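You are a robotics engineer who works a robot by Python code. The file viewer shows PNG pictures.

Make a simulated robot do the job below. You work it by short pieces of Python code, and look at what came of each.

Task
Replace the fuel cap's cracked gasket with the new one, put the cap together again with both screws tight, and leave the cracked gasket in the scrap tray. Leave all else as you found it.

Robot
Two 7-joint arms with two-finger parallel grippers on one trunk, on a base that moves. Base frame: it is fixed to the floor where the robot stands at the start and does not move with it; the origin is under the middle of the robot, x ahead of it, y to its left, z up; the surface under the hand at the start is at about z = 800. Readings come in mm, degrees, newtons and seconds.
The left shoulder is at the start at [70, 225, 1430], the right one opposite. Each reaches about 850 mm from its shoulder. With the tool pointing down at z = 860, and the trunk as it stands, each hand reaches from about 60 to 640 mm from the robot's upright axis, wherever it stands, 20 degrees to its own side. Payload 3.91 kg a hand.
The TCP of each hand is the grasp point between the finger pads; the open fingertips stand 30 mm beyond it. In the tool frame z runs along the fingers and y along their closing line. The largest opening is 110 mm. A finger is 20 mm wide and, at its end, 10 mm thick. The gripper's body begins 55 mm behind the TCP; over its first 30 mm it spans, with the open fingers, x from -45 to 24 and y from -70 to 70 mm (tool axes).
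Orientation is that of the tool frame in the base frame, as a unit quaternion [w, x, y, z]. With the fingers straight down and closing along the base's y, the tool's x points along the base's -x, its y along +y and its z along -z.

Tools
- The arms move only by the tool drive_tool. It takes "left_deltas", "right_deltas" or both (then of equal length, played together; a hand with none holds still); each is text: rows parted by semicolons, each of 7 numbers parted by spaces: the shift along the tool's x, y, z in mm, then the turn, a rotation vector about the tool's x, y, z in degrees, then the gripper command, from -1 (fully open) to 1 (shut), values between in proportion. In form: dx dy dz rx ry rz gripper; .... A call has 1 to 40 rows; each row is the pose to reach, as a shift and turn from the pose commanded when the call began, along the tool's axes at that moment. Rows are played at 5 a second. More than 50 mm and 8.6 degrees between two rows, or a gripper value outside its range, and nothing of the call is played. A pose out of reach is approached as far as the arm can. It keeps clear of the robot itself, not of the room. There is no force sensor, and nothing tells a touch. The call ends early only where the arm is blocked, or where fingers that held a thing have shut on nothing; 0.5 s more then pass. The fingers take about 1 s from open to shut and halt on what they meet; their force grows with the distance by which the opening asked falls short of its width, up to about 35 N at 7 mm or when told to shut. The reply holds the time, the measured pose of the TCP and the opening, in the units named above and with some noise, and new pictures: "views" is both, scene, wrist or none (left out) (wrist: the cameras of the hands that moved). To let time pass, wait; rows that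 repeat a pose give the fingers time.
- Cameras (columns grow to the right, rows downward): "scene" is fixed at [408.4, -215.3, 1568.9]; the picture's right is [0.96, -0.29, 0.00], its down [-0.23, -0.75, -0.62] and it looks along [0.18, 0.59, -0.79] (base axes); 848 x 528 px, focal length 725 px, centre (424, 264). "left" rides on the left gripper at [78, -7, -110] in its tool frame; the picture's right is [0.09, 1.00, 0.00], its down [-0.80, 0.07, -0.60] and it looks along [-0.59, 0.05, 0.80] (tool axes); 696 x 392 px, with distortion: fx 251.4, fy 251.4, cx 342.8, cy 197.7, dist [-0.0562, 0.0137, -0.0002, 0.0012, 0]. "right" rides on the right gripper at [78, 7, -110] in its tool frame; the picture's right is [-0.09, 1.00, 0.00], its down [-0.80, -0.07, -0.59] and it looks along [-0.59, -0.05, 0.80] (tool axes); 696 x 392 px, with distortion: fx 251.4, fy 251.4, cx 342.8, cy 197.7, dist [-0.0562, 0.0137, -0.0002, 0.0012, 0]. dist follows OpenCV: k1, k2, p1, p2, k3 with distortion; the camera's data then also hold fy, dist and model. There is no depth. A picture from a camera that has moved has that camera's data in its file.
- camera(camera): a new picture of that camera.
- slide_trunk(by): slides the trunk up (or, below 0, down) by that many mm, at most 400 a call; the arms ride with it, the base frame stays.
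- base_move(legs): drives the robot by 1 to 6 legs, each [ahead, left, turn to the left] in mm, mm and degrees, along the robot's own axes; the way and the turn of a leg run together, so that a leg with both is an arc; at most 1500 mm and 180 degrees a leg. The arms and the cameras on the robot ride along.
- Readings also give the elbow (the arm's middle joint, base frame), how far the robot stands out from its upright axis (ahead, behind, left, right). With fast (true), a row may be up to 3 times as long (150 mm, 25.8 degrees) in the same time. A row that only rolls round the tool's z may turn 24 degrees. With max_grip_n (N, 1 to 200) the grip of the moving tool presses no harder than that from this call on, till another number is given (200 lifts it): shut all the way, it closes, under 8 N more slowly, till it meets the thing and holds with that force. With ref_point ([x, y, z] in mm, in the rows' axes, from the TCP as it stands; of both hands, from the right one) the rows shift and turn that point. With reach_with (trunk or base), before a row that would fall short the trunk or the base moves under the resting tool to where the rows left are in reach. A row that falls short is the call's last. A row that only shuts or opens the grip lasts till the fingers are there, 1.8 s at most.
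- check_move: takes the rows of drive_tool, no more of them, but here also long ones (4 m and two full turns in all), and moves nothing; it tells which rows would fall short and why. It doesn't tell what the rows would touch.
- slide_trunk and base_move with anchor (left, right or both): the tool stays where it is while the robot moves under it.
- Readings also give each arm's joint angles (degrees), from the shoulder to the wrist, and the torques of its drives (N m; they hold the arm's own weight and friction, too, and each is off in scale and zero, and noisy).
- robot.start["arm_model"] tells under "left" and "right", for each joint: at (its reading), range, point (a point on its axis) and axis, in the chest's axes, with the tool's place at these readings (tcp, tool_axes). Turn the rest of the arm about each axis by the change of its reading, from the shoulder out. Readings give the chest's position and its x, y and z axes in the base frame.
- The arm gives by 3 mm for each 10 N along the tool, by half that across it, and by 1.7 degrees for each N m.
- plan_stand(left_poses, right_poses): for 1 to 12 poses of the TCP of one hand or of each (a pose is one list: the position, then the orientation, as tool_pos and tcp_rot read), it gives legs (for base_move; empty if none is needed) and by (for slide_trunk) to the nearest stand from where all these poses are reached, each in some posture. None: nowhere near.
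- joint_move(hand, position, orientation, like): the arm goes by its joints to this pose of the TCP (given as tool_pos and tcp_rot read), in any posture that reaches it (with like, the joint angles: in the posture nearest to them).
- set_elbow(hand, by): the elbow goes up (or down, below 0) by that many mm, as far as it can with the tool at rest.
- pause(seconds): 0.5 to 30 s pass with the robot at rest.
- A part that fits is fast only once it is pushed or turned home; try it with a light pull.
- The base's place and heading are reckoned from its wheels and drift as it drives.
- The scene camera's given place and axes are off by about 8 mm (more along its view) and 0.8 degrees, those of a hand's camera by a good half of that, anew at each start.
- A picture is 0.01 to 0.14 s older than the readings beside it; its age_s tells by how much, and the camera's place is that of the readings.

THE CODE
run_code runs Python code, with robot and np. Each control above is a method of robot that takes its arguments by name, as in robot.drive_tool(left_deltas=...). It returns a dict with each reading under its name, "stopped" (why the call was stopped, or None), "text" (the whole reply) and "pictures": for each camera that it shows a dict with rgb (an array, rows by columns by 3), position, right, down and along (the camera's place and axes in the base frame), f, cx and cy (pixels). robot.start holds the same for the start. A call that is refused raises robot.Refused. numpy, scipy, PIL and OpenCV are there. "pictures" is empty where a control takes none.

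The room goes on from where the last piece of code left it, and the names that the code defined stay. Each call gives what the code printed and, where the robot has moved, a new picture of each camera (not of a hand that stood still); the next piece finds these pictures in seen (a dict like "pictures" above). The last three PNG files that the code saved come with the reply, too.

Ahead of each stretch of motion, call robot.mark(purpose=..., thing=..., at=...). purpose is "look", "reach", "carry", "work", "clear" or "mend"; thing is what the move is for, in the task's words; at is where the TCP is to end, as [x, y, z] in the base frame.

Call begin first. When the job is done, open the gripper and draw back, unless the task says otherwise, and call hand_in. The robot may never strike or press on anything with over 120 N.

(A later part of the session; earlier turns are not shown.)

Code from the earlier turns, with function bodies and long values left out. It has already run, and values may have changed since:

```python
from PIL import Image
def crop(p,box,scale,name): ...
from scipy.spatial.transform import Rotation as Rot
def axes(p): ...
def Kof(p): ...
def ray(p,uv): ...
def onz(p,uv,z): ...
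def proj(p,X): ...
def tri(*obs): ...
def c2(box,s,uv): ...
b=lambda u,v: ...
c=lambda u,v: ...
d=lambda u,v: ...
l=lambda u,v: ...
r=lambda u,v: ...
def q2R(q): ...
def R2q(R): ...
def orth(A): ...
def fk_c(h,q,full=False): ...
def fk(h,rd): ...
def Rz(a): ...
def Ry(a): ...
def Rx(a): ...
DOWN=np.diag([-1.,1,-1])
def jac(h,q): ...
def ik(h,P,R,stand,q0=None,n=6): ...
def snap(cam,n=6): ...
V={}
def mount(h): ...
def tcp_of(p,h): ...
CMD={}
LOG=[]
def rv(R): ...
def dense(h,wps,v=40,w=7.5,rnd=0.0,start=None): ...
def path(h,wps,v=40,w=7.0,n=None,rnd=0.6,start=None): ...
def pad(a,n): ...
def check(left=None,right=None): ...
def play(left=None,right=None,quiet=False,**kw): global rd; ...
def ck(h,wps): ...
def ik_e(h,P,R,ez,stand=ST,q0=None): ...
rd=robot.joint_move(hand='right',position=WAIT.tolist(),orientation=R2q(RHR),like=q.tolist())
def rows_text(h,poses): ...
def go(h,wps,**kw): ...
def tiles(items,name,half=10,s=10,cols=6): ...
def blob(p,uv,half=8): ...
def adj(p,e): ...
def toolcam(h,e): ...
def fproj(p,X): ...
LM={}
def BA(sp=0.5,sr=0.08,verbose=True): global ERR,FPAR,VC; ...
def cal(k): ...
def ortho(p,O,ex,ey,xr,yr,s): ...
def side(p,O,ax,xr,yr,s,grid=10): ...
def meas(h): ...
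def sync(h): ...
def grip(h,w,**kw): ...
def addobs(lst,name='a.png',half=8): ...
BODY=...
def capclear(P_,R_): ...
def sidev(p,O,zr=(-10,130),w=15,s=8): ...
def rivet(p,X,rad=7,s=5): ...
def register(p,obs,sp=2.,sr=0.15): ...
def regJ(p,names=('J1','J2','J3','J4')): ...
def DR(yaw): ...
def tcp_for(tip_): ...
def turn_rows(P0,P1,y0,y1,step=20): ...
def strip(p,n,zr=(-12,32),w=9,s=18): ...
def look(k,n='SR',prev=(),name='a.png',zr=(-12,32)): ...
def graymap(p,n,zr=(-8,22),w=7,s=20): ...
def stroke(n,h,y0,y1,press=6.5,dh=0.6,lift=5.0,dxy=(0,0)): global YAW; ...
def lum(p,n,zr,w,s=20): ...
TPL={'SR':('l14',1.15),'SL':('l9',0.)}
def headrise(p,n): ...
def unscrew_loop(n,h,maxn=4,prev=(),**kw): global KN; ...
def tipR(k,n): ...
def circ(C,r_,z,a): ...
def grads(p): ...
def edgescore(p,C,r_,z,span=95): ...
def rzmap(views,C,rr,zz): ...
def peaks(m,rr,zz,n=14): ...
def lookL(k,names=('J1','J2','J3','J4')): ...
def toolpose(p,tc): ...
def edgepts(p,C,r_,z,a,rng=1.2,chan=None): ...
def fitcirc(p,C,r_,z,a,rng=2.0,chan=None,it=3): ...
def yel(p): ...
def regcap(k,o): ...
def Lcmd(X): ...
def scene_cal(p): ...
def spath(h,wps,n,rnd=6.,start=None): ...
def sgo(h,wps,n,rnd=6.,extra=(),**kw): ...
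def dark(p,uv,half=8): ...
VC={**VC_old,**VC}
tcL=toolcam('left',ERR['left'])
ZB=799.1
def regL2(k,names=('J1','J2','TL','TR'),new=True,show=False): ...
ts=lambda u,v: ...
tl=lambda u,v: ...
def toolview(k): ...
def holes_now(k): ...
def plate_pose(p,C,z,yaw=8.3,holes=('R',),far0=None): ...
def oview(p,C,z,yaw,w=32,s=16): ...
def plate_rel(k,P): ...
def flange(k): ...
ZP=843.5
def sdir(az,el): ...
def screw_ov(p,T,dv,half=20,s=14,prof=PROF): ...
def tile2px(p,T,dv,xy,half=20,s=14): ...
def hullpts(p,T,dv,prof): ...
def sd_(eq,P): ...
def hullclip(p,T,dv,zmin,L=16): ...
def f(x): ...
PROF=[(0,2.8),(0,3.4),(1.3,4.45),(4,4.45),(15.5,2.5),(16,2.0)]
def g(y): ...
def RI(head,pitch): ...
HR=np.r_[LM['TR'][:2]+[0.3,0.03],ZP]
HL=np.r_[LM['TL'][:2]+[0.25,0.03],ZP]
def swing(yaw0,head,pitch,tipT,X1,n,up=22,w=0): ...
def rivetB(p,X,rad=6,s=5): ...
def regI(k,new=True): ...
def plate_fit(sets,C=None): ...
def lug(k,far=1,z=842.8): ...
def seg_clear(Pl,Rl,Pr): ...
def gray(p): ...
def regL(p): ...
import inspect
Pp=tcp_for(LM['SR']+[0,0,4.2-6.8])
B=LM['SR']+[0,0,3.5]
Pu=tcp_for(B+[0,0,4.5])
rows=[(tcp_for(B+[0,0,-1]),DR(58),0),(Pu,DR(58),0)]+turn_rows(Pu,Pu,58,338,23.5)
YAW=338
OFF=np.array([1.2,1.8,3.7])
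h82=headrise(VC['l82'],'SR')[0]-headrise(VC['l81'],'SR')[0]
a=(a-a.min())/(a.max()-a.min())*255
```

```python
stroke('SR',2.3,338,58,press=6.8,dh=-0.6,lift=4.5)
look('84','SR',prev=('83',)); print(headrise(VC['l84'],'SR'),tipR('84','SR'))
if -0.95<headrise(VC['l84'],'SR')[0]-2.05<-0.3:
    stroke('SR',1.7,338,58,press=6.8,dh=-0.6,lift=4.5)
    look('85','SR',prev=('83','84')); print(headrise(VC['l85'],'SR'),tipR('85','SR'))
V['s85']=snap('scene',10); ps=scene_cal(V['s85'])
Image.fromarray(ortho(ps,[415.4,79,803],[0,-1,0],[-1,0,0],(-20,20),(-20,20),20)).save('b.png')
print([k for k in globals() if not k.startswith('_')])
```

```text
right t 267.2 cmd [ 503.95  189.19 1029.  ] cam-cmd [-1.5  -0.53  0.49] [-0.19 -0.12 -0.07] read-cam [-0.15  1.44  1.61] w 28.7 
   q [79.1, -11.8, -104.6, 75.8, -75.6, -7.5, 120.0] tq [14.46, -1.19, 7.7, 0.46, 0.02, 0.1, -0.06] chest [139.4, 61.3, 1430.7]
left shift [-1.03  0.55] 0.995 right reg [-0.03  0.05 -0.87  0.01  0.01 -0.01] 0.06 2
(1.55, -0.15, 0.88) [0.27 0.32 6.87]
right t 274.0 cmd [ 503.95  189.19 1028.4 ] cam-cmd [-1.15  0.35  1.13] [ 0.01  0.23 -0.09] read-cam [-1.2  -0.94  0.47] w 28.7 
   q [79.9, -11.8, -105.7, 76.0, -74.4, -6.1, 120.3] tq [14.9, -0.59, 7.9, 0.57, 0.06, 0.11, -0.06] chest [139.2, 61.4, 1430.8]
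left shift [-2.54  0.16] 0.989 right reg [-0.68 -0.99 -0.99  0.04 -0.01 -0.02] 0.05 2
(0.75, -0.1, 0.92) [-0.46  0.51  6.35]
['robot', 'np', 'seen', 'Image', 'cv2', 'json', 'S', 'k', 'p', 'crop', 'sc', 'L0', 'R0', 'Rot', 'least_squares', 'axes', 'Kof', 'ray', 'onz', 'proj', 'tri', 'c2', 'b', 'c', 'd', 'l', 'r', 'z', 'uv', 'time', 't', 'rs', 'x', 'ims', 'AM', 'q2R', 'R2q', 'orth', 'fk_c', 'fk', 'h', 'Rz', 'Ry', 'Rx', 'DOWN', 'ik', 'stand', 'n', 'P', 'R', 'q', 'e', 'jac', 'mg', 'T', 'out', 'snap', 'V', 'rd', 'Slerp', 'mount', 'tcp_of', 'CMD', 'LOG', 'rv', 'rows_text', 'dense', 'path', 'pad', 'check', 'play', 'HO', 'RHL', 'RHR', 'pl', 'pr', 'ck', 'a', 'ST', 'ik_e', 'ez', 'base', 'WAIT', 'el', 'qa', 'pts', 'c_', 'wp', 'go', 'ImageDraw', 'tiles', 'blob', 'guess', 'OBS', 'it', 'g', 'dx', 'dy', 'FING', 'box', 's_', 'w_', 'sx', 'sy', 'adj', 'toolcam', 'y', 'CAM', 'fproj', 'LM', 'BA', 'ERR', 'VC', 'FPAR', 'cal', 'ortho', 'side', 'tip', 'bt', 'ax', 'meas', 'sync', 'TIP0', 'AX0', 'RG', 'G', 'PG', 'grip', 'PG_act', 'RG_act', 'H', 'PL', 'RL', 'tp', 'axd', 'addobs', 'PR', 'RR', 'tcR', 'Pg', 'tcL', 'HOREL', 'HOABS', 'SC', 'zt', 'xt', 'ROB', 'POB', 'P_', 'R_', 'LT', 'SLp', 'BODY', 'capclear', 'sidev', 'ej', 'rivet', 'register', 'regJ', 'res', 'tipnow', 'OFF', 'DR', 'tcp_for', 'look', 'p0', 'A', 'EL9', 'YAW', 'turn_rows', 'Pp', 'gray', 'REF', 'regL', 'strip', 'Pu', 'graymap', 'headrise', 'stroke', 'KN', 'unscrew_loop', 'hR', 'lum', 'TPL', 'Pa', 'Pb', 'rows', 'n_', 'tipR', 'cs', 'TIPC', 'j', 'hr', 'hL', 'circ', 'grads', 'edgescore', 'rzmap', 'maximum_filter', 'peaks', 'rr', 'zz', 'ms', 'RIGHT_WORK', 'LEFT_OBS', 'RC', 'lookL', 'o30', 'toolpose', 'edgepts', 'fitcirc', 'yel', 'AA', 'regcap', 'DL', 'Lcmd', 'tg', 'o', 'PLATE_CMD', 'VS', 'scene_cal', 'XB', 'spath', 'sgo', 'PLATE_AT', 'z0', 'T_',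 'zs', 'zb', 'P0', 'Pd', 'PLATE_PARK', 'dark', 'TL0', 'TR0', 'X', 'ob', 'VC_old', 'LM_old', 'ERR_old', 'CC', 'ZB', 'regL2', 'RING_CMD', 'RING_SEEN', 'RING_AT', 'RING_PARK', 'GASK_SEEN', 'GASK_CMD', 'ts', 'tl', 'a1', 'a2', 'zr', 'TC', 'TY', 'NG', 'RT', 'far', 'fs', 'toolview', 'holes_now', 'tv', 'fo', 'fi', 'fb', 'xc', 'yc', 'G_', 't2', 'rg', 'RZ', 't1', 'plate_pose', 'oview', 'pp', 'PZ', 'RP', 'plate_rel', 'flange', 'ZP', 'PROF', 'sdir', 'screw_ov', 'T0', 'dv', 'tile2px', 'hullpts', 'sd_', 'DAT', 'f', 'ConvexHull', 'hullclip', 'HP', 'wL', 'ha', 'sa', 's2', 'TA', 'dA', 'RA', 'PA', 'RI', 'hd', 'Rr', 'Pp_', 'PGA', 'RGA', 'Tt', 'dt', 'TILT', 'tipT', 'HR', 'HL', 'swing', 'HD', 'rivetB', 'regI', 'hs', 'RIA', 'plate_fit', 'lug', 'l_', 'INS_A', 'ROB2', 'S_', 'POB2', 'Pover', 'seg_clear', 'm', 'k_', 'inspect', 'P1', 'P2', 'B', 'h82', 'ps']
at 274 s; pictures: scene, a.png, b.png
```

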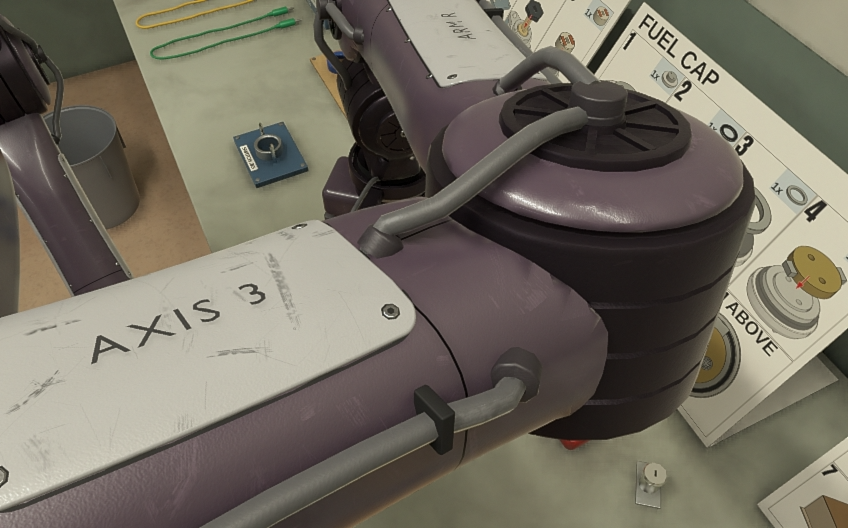

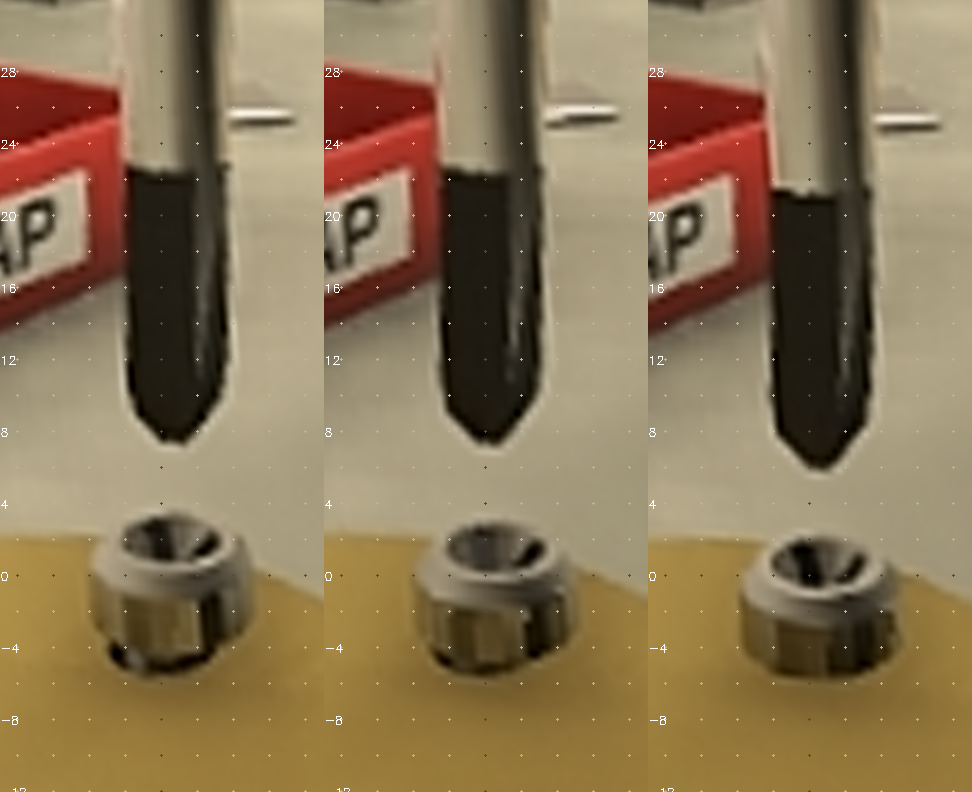

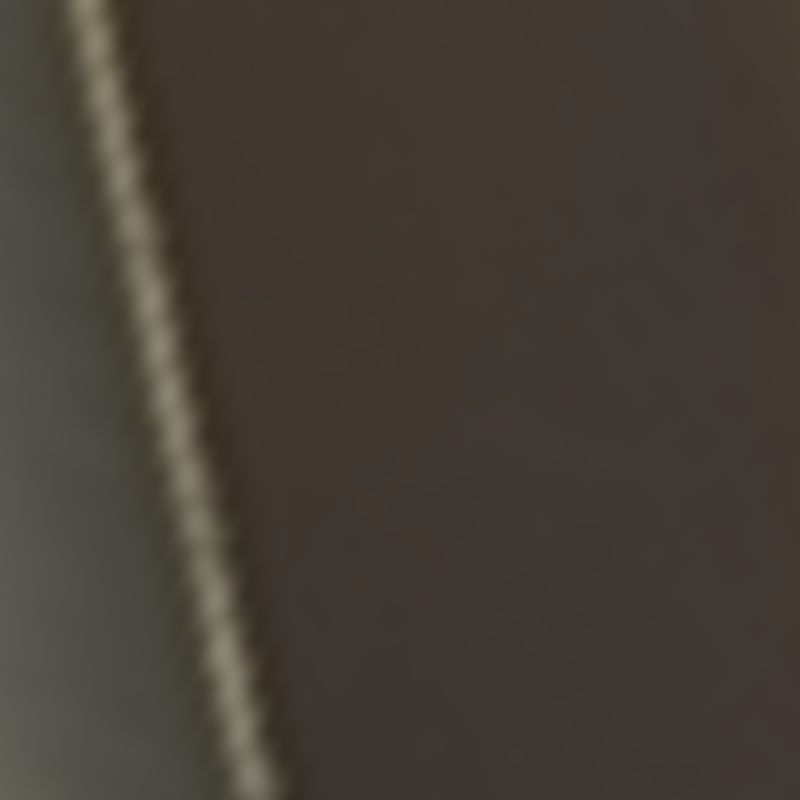

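```python
OFF_A=OFF.copy(); LEFT_OBS2=list(CMD['left'])
P0=CMD['right'][0].copy(); R0_=CMD['right'][1]
n=14
pp=spath('right',[(P0+[0,0,22],R0_,0),(np.array([572,150,1062.]),R0_,0),(np.array([530,-150,1080.]),R0_,0)],n,15)
sp=np.ones(n); sp[0]=0.3; sp[-1]=0.5; u=np.cumsum(sp)/sp.sum()
rows=[(p[0],DR(58+(305-58)*t),0) for p,t in zip(pp,u)]
print([round(seg_clear(CMD['left'][0],CMD['left'][1],r[0]),1) for r in rows]); print(np.array([r[0] for r in rows]))
c_=check(right=rows); print(c_)
if c_.startswith('every'):
    robot.mark(purpose='clear',thing='screwdriver',at=[530,-150,1080])
    play(right=rows,fast=True); YAW=305
    V['s86']=snap('scene',10); ps=scene_cal(V['s86']); VC['s86']=ps
    Image.fromarray(ortho(ps,[415.4,79,803],[0,-1,0],[-1,0,0],(-20,20),(-20,20),20)).save('b.png')
```

```text
[np.float64(40.3), np.float64(39.6), np.float64(39.0), np.float64(40.7), np.float64(48.5), np.float64(56.4), np.float64(79.5), np.float64(114.4), np.float64(151.8), np.float64(187.3), np.float64(218.4), np.float64(243.0), np.float64(259.1), np.float64(264.8)]
[[ 503.95  189.19 1034.3 ]
 [ 507.51  187.14 1047.28]
 [ 526.07  176.45 1054.17]
 [ 553.89  160.43 1058.91]
 [ 569.7   133.54 1062.99]
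 [ 563.98   92.7  1065.44]
 [ 558.02   50.11 1067.99]
 [ 552.05    7.52 1070.55]
 [ 546.34  -33.32 1073.  ]
 [ 541.11  -70.65 1075.24]
 [ 536.62 -102.74 1077.16]
 [ 533.1  -127.83 1078.67]
 [ 530.82 -144.17 1079.65]
 [ 530.   -150.   1080.  ]]
every row is in reach
right t 277.8 cmd [ 530. -150. 1080.] cam-cmd [-2.02 -0.38 -0.02] [-0.16  0.16 -0.18] read-cam [-0.98 -0.22  1.22] w 28.7 
   q [104.8, 48.2, -125.5, 118.2, -64.0, -2.5, -148.5] tq [12.55, -0.66, 7.33, -0.29, 0.09, 0.16, 0.03] chest [138.3, 56.6, 1430.8]
at 278 s; pictures: scene, right, b.png
```

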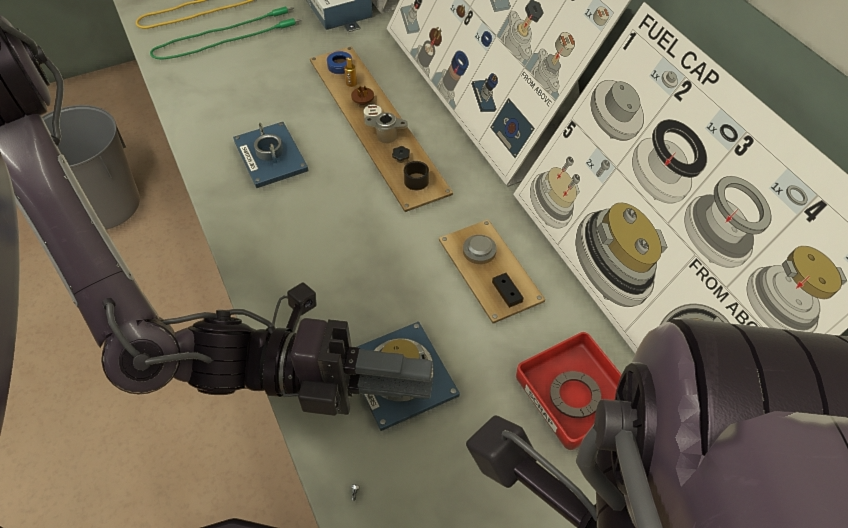

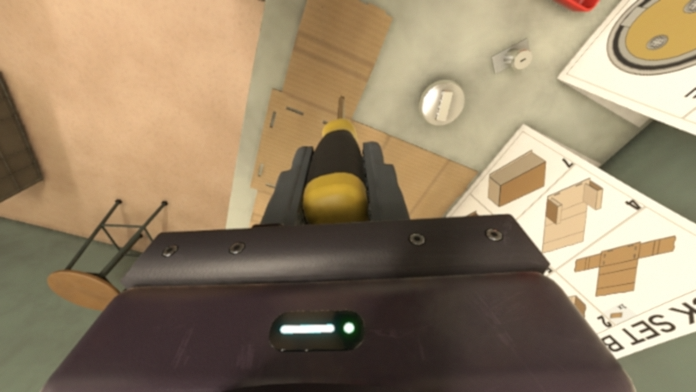

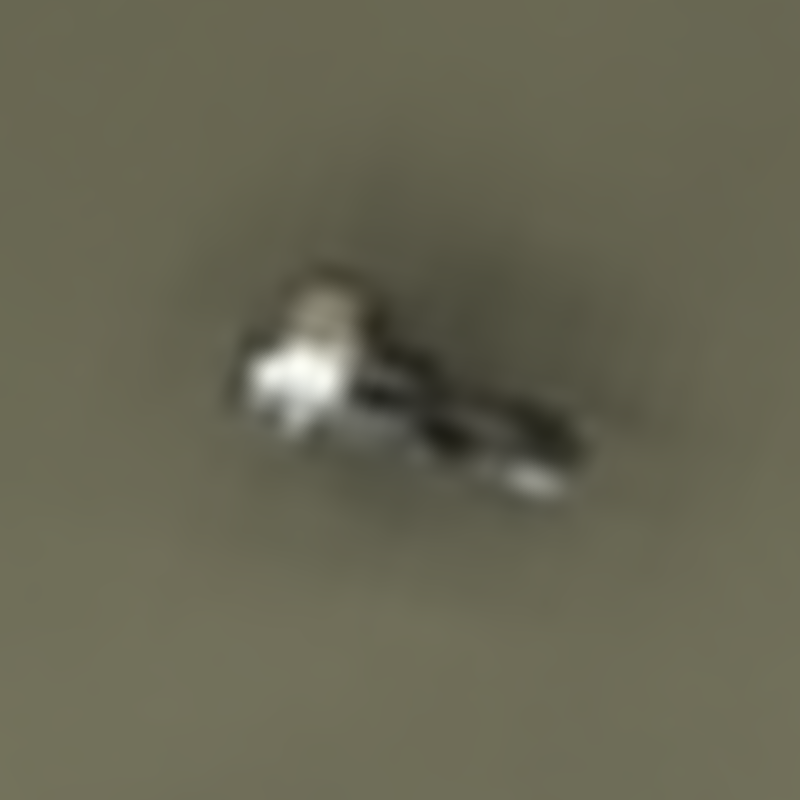

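```python
TB=np.array([417.9,85.3,ZB+4.9]); AZB=-110.5
RB=Rz(AZB)@DOWN; PB=np.r_[TB[:2]+4*RB[:2,0],ZB+32]
rows=spath('left',[(PB+[0,0,22],RB,24)],17,6)
print(check(left=rows), [round(capclear(r[0],r[1])) for r in rows])
print([round((r[0]+BODY@r[1].T)[:,2].min()-ZB) for r in rows])
tipTB=np.array([-4,0,26.5])+16*np.array([-np.cos(np.radians(10)),0,np.sin(np.radians(10))])
sv=CMD['left']; CMD['left']=[PB+[0,0,20],RB,0]
sw=swing(AZB,-40,10,tipTB,np.r_[HL[:2],ZP+14],14,up=30); CMD['left']=sv
print(HL,HR)
print(check(left=rows+[(PB,RB,24)]+sw))
print([round(capclear(r[0],r[1])) for r in sw],[round((r[0]+BODY@r[1].T)[:,2].min()-ZB) for r in sw])
print(np.array([r[0]+r[1]@tipTB for r in sw]))
print(BODY.min(0),BODY.max(0))
print(max(np.linalg.norm(rv(a[1].T@b[1])) for a,b in zip(rows,rows[1:])),max(np.linalg.norm(rv(a[1].T@b[1])) for a,b in zip(sw,sw[1:])))
P_,R_=LEFT_OBS2[:2]
Image.fromarray(ortho(VC['s86'],P_+[0,0,17],R_[:,2],-R_[:,0],(-120,50),(-60,60),6)).save('a.png')
```

```text
every row is in reach [26, 30, 34, 36, 38, 41, 46, 53, 61, 70, 73, 77, 80, 84, 87, 89, 89]
[38, 39, 41, 44, 48, 49, 44, 38, 34, 30, 28, 26, 25, 24, 24, 24, 24]
[500.12 209.17 843.5 ] [503.05 187.42 843.5 ]
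every row is in reach
[88, 84, 79, 63, 42, 20, 3, 0, 1, 4, 10, 15, 21, 21] [23, 27, 33, 38, 42, 44, 44, 45, 48, 51, 53, 49, 48, 48]
[[413.66  72.56 823.2 ]
 [417.24  78.22 827.02]
 [422.74  86.91 832.7 ]
 [429.78  98.02 839.38]
 [437.96 110.96 845.87]
 [446.91 125.1  851.02]
 [456.25 139.86 854.05]
 [465.58 154.61 854.99]
 [474.54 168.75 854.6 ]
 [482.72 181.69 854.06]
 [489.76 192.8  854.28]
 [495.26 201.49 855.42]
 [498.84 207.15 856.84]
 [500.12 209.17 857.5 ]]
[ -45  -72 -150] [115  72  30]
7.939800338009334 15.612551779442322
at 278 s; pictures: scene, a.png
```

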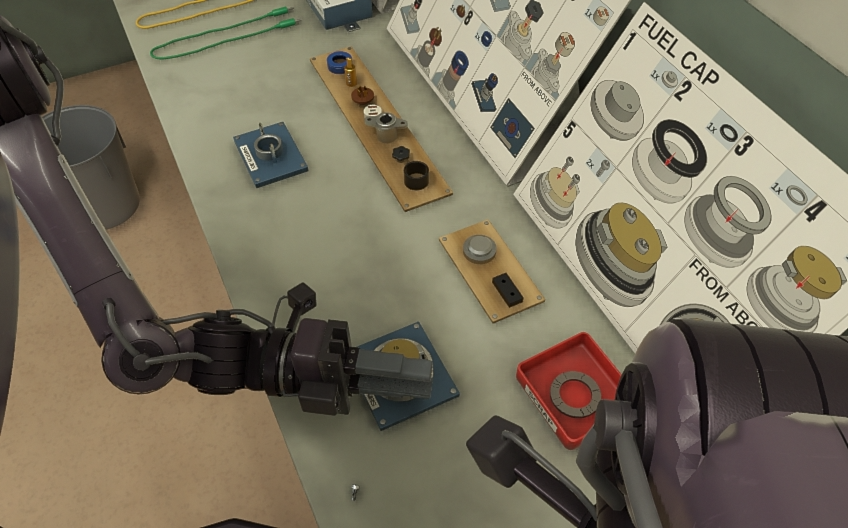

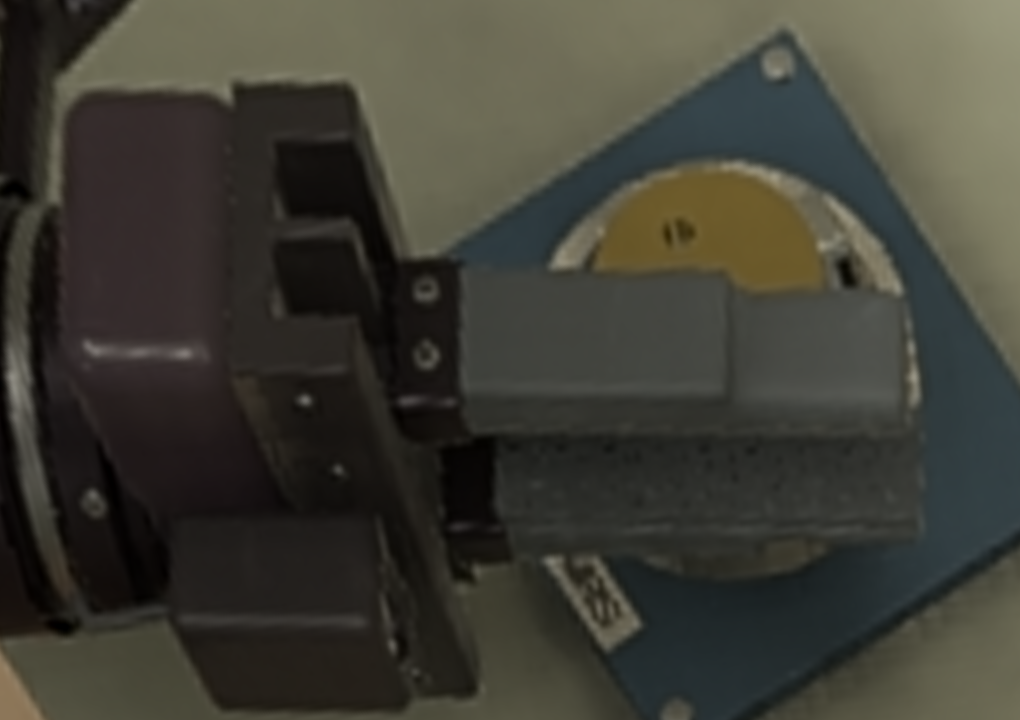

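```python
robot.mark(purpose='mend',thing='second screw, fallen on the bench',at=[float(x) for x in PB])
sgo('left',[(PB+[0,0,16],RB,24)],17,6)
P,R=regL2('l87',names=('J1','J2','J3','J4'))
p=VC['l87']
Image.fromarray(p['rgb']).resize((1392,784),Image.BICUBIC).save('b.png')
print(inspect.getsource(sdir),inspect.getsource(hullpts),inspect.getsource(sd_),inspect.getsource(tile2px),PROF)
Image.fromarray(np.hstack([screw_ov(p,TB,sdir(AZB,10),20,18),screw_ov(VC['s86'],TB,sdir(AZB,10),12,30)])).save('a.png')
```

```text
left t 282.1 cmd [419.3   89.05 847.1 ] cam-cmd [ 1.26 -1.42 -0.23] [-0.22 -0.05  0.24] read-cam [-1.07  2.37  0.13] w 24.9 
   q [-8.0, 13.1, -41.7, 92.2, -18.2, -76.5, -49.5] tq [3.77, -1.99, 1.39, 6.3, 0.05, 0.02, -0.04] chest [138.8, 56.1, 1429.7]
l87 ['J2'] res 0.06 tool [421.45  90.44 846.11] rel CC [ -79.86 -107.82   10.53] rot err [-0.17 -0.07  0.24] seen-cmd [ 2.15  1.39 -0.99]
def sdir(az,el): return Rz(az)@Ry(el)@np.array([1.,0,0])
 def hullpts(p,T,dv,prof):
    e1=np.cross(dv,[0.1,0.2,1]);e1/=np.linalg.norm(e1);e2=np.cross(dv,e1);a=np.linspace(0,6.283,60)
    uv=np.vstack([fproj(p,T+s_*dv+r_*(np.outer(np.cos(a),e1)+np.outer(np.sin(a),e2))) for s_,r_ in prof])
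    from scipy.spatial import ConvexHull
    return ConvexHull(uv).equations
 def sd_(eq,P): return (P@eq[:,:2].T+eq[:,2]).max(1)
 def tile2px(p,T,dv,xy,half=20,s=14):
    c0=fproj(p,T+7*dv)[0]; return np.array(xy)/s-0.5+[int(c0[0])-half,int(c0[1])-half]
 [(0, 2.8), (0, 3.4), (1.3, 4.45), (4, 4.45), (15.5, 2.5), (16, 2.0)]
at 282 s; pictures: scene, left, b.png, a.png
```

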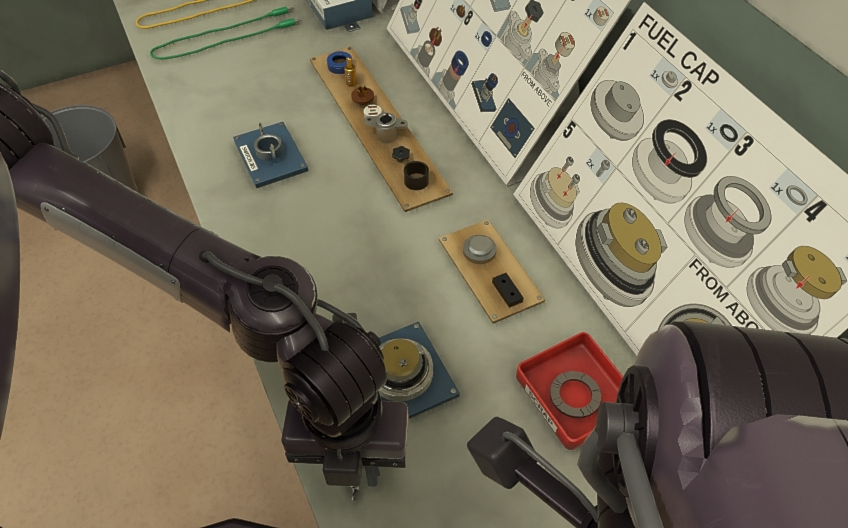

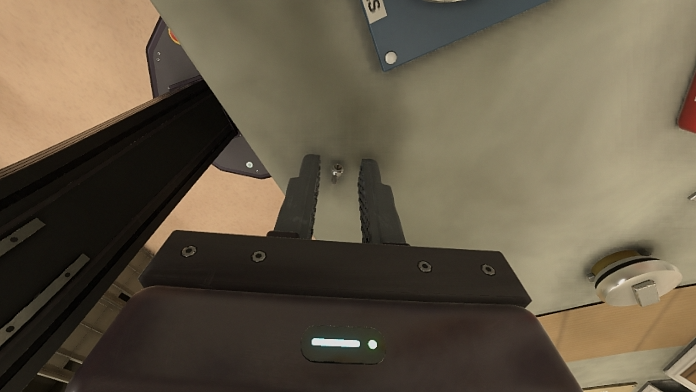

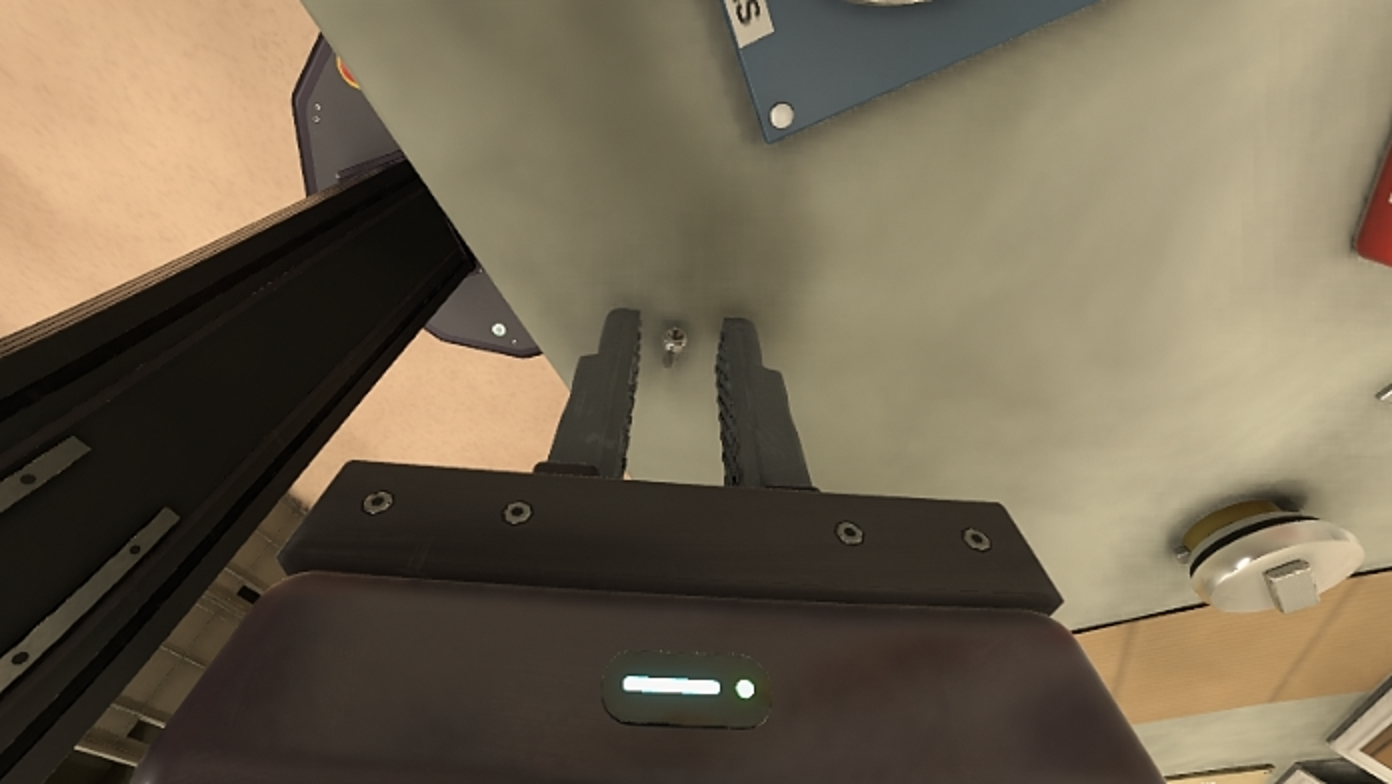

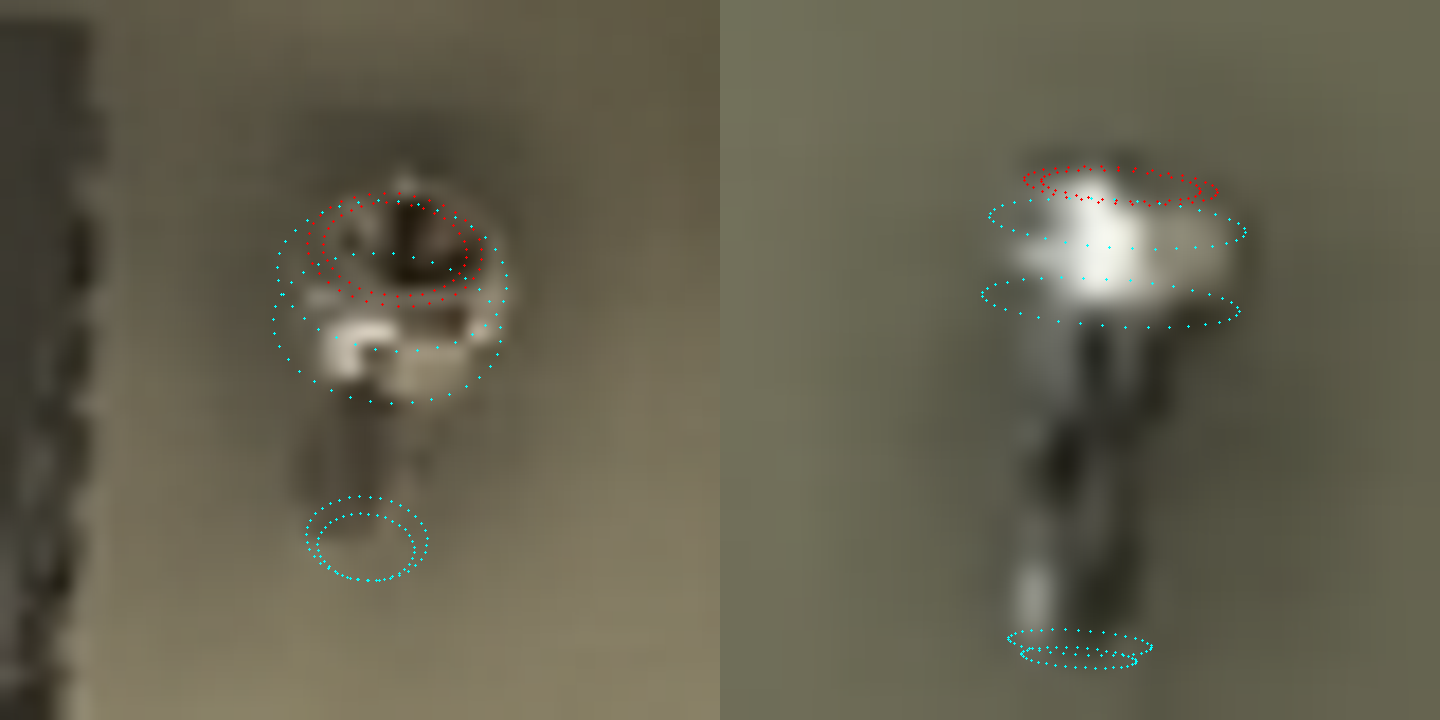

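```python
uvT=tile2px(VC['l87'],TB,sdir(AZB,10),(409,241),20,18)
def regB(k,z=None,new=True):
    if new: V[k]=snap('left',6)
    p=adj(V[k],ERR['left']); u,s_=rivet(p,LM['J2']); P,R=toolpose(p,tcL)
    z=CMD['left'][0][2]-0.3 if z is None else z
    q=dict(p); q['position']=p['position']+[0,0,z-P[2]]
    q['position']=q['position']+LM['J2']-onz(q,u,LM['J2'][2]); VC[k]=q
    P,R=toolpose(q,tcL); print(k,'tool',P,'seen-cmd',P-CMD['left'][0]); return P,R
P,R=regB('l87',new=False)
T1=onz(VC['l87'],uvT,ZB+4.9); print(T1, 'in tool',R.T@(T1-P))
print(tri((VC['l87'],uvT),(VC['s86'],tile2px(VC['s86'],TB,sdir(AZB,10),(410,178),12,30))))
p=VC['l87']
q=dict(p); q['rgb']=np.clip((p['f32']-40)*2.2,0,255).astype(np.uint8)
Image.fromarray(np.hstack([screw_ov(q,T1,sdir(AZB-2.5,10),16,22),screw_ov(VC['s86'],T1,sdir(AZB-2.5,10),11,32)])).save('a.png')
```

```text
l87 tool [421.38  90.62 846.8 ] seen-cmd [ 2.07  1.57 -0.3 ]
[418.32  85.26 804.  ] in tool [-5.94 -1.11 42.82]
(array([418.31,  85.39, 804.21]), array([0.05, 0.05]))
at 282 s; pictures: a.png
```

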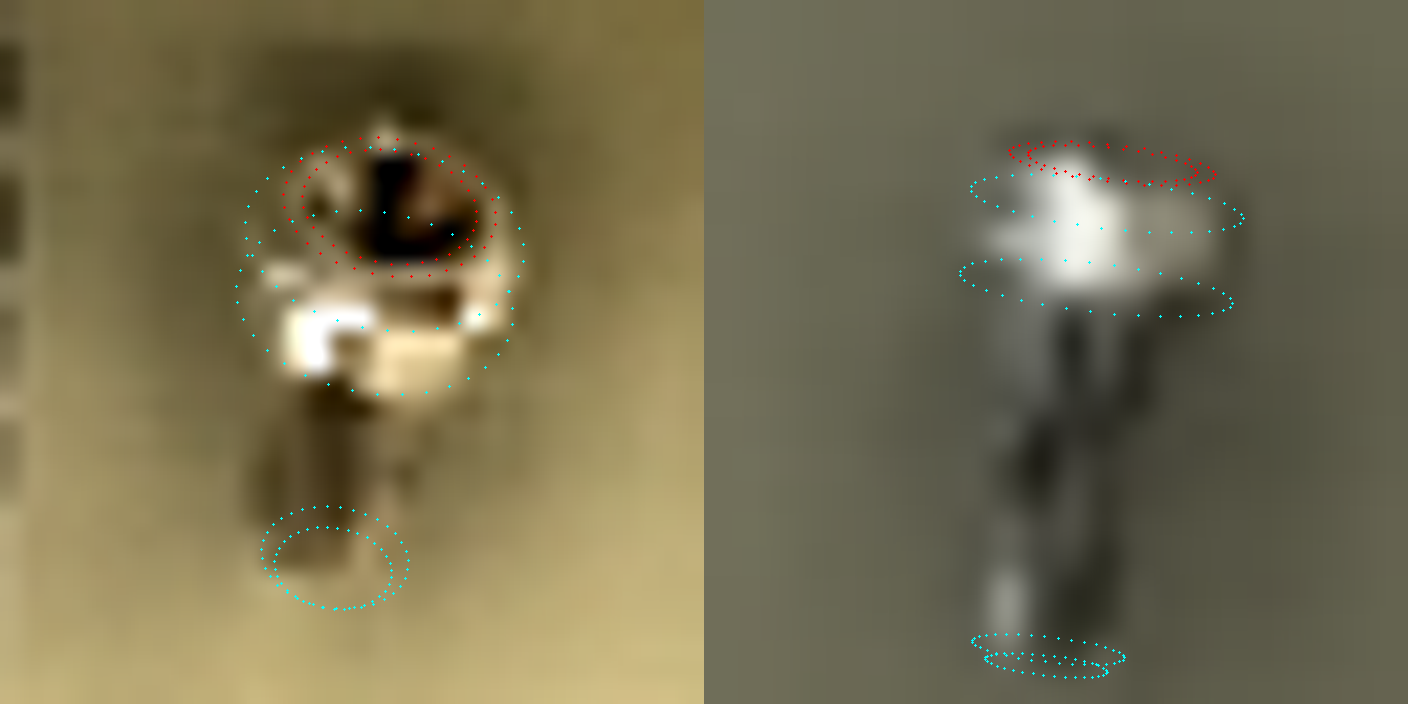

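```python
TB=np.array([418.3,85.4,804.1]); AZB=-112.5; RB=Rz(AZB-0.2)@DOWN
PBs=np.r_[TB[:2]+4*RB[:2,0],ZB+32]
PB=PBs-[2.07,1.57,-0.3]
robot.mark(purpose='mend',thing='second screw, fallen on the bench',at=[float(x) for x in PB])
sgo('left',[(PB+[0,0,9],RB,21),(PB,RB,19)],5,3)
P,R=regB('l88'); print('in tool',R.T@(TB-P))
p=VC['l88']; q=dict(p); q['rgb']=np.clip((p['f32']-20)*1.8,0,255).astype(np.uint8)
Image.fromarray(screw_ov(q,TB,sdir(AZB,10),36,14)).save('a.png')
```

```text
left t 283.5 cmd [417.77  87.52 831.4 ] cam-cmd [ 0.33 -1.33  0.12] [0.   0.07 0.27] read-cam [0.99 1.61 0.58] w 19.8 
   q [-6.5, 13.1, -43.4, 88.8, -18.1, -74.3, -50.1] tq [3.96, -2.74, 1.48, 6.17, -0.03, -0.03, -0.05] chest [138.7, 56.2, 1429.7]
l88 tool [419.96  89.12 831.1 ] seen-cmd [ 2.19  1.6  -0.3 ]
in tool [-4.06 -0.08 27.  ]
at 284 s; pictures: scene, left, a.png
```

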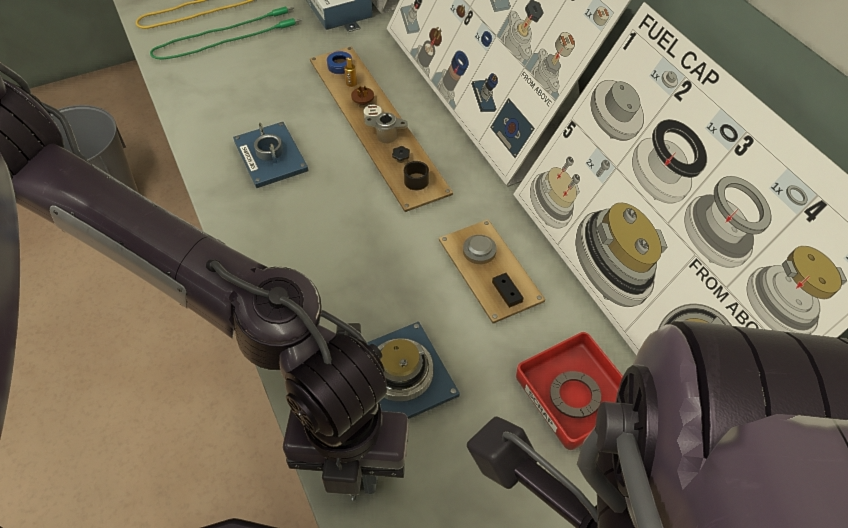

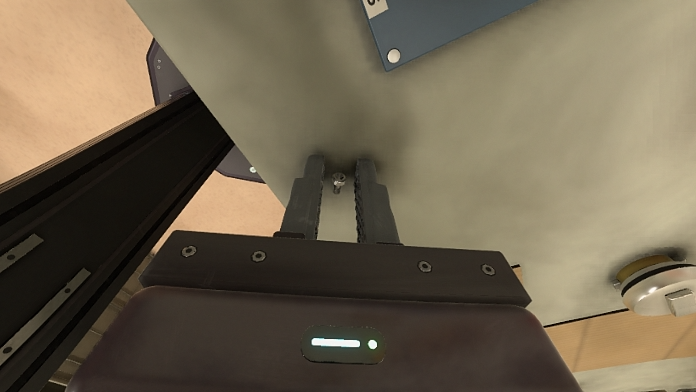

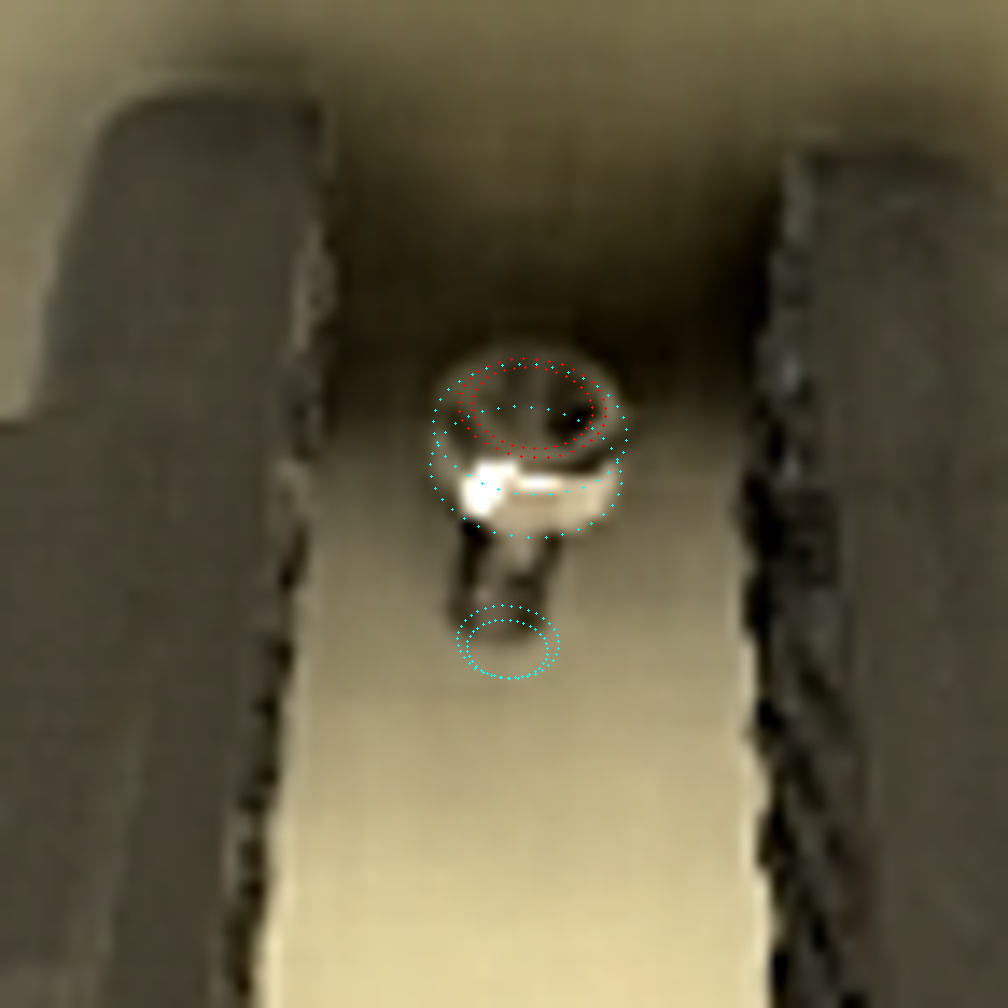

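```python
print([(round(x['rd']['time']),x['cmd'][2],x['rd']['left_width']) for x in LOG if x['h']=='left'][-14:])
print([x['rd']['text'] for x in LOG if x['h']=='left' and x['cmd'][2]==0][-1][:1500])
play(left=[(PB,RB,w) for w in(15,11.5,11.5,0)])
V['l89']=snap('left',6)
if 5.5<rd['left_width']<10:
    robot.mark(purpose='carry',thing='second screw',at=[float(x) for x in np.r_[HL[:2],ZP-7]-RI(-40,12)@tipTB])
    sgo('left',[(PB+[0,0,40],RB,0)],4,3)
    V['l90']=snap('left',8)
def tvw(k,g=1.8):
    t=toolview(k); t['rgb']=np.clip((t['f32']-20)*g,0,255).astype(np.uint8); return t
def dtool(tilt,yaw=0): return Rz(yaw)@np.array([-np.cos(np.radians(tilt)),0,np.sin(np.radians(tilt))])
Image.fromarray(np.hstack([screw_ov(tvw(k),np.array([-4,-0.1,27.]),dtool(14),18,14) for k in('l88','l89','l90') if k in V])).save('a.png')
```

```text
[(214, np.float64(38.0), 43.1), (215, np.float64(38.0), 43.1), (218, 54, 53.8), (220, 24, 23.5), (221, 0, 7.9), (223, np.float64(0.0), 7.7), (227, 0, 7.7), (229, np.float64(0.0), 7.7), (230, np.float64(0.0), 7.7), (231, np.float64(0.0), 7.7), (235, np.float64(50.0), 48.7), (240, np.float64(24.0), 24.9), (282, np.float64(24.0), 24.9), (284, np.float64(19.0), 19.8)]
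time: 231.2
left_tool_pos: [486.2, 201.9, 866.5]
left_tcp_rot: [0.19, 0.784, -0.284, 0.518]
left_width: 7.7
left_joint angles: [14.0, 48.1, -94.4, 82.6, 41.3, 10.0, -132.5]
left_joint torques: [4.61, 4.25, 3.89, 4.34, 2.62, 1.51, -0.06]
left_elbow: [256.0, 492.5, 1221.0]
right_tool_pos: [528.9, -149.9, 1081.3]
right_tcp_rot: [-0.002, 0.461, 0.888, -0.001]
right_width: 28.7
right_joint angles: [106.7, 47.2, -128.1, 118.3, -62.1, -1.6, -148.4]
right_joint torques: [13.58, -0.38, 6.85, 0.18, 0.1, 0.08, -0.01]
right_elbow: [414.5, -374.6, 1479.3]
left joints allow a turn about the tool's z of: [50.0, -360.0]
trunk travel left (down, up): [-925.0, 15.0]
robot x, y, heading: [134.7, 57.8, 0.1]
stands out: [455.0, 265.0, 504.0, 511.0]
chest position: [138.8, 58.1, 1430.2]
chest axes: [[1.0, -0.0009, -0.0031], [0.0009, 1.0, -0.0003], [0.0031, 0.0003, 1.0]]
left t 285.1 cmd [417.77  87.52 831.4 ] cam-cmd [ 0.39 -1.34  0.56] [ 0.04  0.25 -0.26] read-cam [ 1.24  1.32 -0.06] w 7.6 
   q [-6.3, 12.9, -43.4, 88.5, -18.5, -74.5, -50.4] tq [3.75, -2.73, 1.48, 6.2, 0.04, -0.01, -0.03] chest [138.7, 56.2, 1429.8]
left t 286.4 cmd [417.77  87.52 871.4 ] cam-cmd [ 1.    0.28 -0.5 ] [ 0.17  0.3  -0.19] read-cam [1.33 0.1  0.2 ] w 7.6 
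   q [-9.5, 12.4, -39.8, 96.7, -21.3, -81.0, -50.6] tq [3.72, -2.9, 0.64, 6.98, 0.11, -0.18, -0.01] chest [138.7, 56.1, 1429.7]
at 286 s; pictures: scene, left, a.png
```

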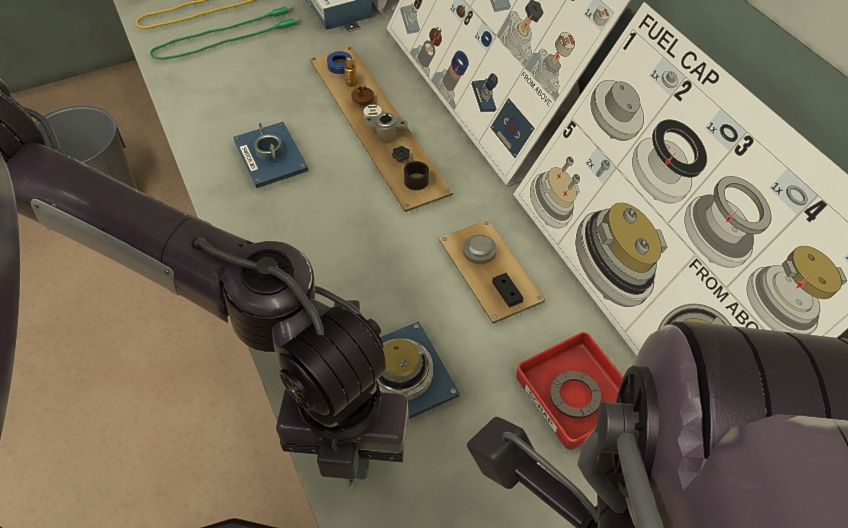

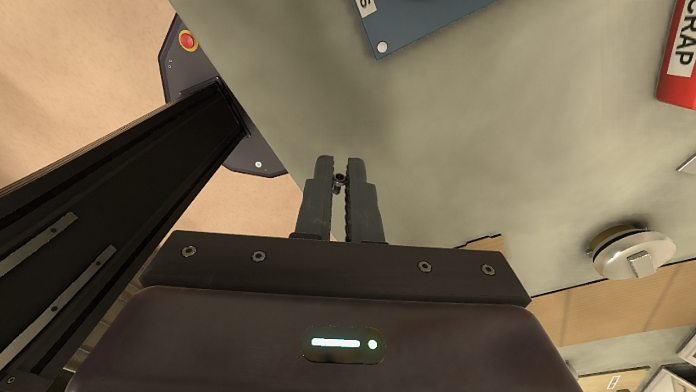

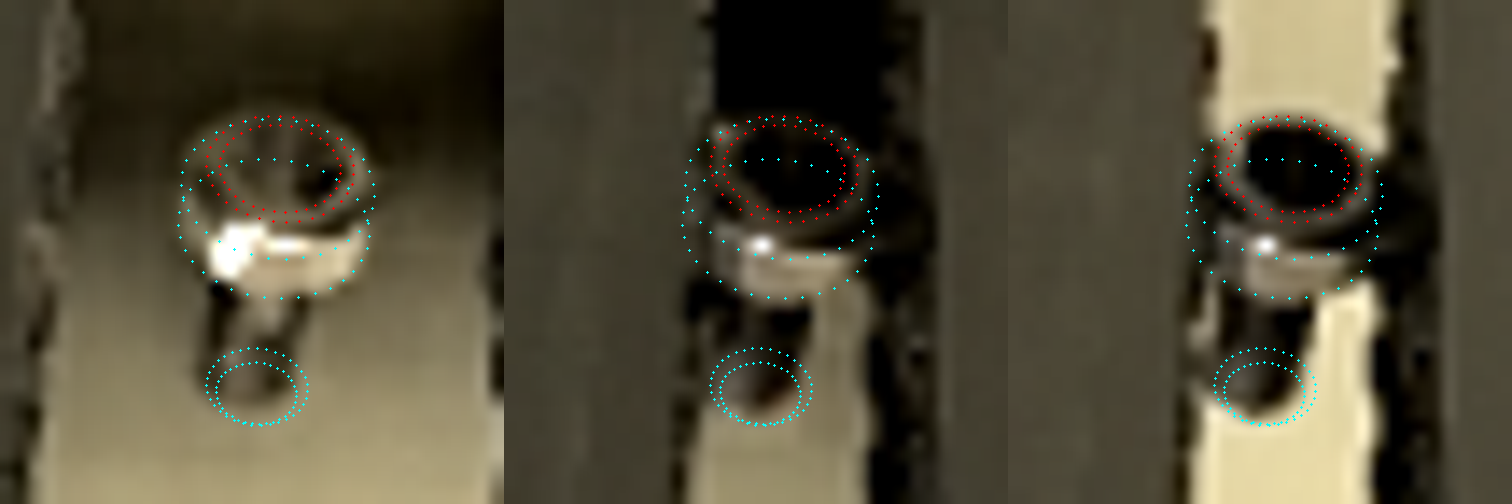

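```python
TtB=np.array([-4,0.2,27.]); dtB=dtool(15.5,3.2)
Image.fromarray(np.hstack([screw_ov(tvw('l90',2.5),TtB,dtB,16,22),screw_ov(tvw('l89',3.5),TtB,dtB,16,22)])).save('a.png')
tipTB=TtB+16*dtB
def align(R,d):
    v=R@d; ax_=np.cross(v,[0,0,-1.]); return Rot.from_rotvec(ax_/max(np.linalg.norm(ax_),1e-9)*np.arcsin(np.linalg.norm(ax_))).as_matrix()@R
RIB=align(RI(-40,15.5),dtB); print(RIB@dtB)
def swing2(yaw0,head,pitch,tipT,X1,R1,n,up,bulge):
    P0,R0_,_=CMD['left']; X0=P0+R0_@tipT; rows=[]; e=rv(RI(head,pitch).T@R1)
    for t in np.arange(1,n+1)/n:
        u=3*t*t-2*t**3; v=np.clip((t-0.2)/0.8,0,1); v=3*v*v-2*v**3
        yaw=yaw0+(head-180-yaw0)*u
        R=Rz(head+180)@Ry((90-pitch)*v)@Rz(-(head+180))@Rz(yaw)@DOWN@Rot.from_rotvec(np.radians(e)*u).as_matrix()
        X=X0+(X1-X0)*u+np.r_[bulge,up]*np.sin(np.pi*u)
        rows.append((X-R@tipT,R,0))
    return rows
sw=swing2(AZB-0.2,-40,15.5,tipTB,np.r_[HL[:2],ZP+12]-[0.6,0.5,-1],RIB,16,24,[-10,0])
print(check(left=sw)); print([round(capclear(r[0],r[1])) for r in sw]); print(np.array([r[0]+r[1]@tipTB for r in sw]))
print([round(np.linalg.norm(rv(a[1].T@b[1])),1) for a,b in zip(sw,sw[1:])])
Pf=np.r_[HL[:2],ZP-7]-RIB@tipTB; X=Pf+BODY@RIB.T; print(X[X[:,2].argsort()[:6]])
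```

```text
[ 0.  0. -1.]
every row is in reach
[92, 89, 85, 78, 64, 48, 34, 25, 21, 18, 18, 18, 18, 18, 20, 21]
[[410.34  71.44 841.15]
 [412.19  75.85 844.06]
 [415.11  82.69 848.5 ]
 [419.    91.57 854.  ]
 [423.86 102.07 859.9 ]
 [429.72 113.8  865.42]
 [436.65 126.33 869.76]
 [444.6  139.28 872.31]
 [453.4  152.22 872.82]
 [462.71 164.76 871.44]
 [472.02 176.48 868.68]
 [480.76 186.98 865.25]
 [488.37 195.86 861.85]
 [494.31 202.71 859.03]
 [498.15 207.11 857.16]
 [499.52 208.67 856.5 ]]
[np.float64(3.3), np.float64(5.1), np.float64(6.7), np.float64(8.5), np.float64(10.2), np.float64(11.6), np.float64(12.5), np.float64(12.9), np.float64(12.9), np.float64(12.3), np.float64(11.2), np.float64(9.6), np.float64(7.5), np.float64(4.9), np.float64(1.7)]
[[476.92 321.51 831.08]
 [430.71 266.44 834.96]
 [384.49 211.36 838.83]
 [455.05 340.42 839.1 ]
 [408.84 285.35 842.97]
 [523.47 235.   844.03]]
at 286 s; pictures: scene, a.png
```

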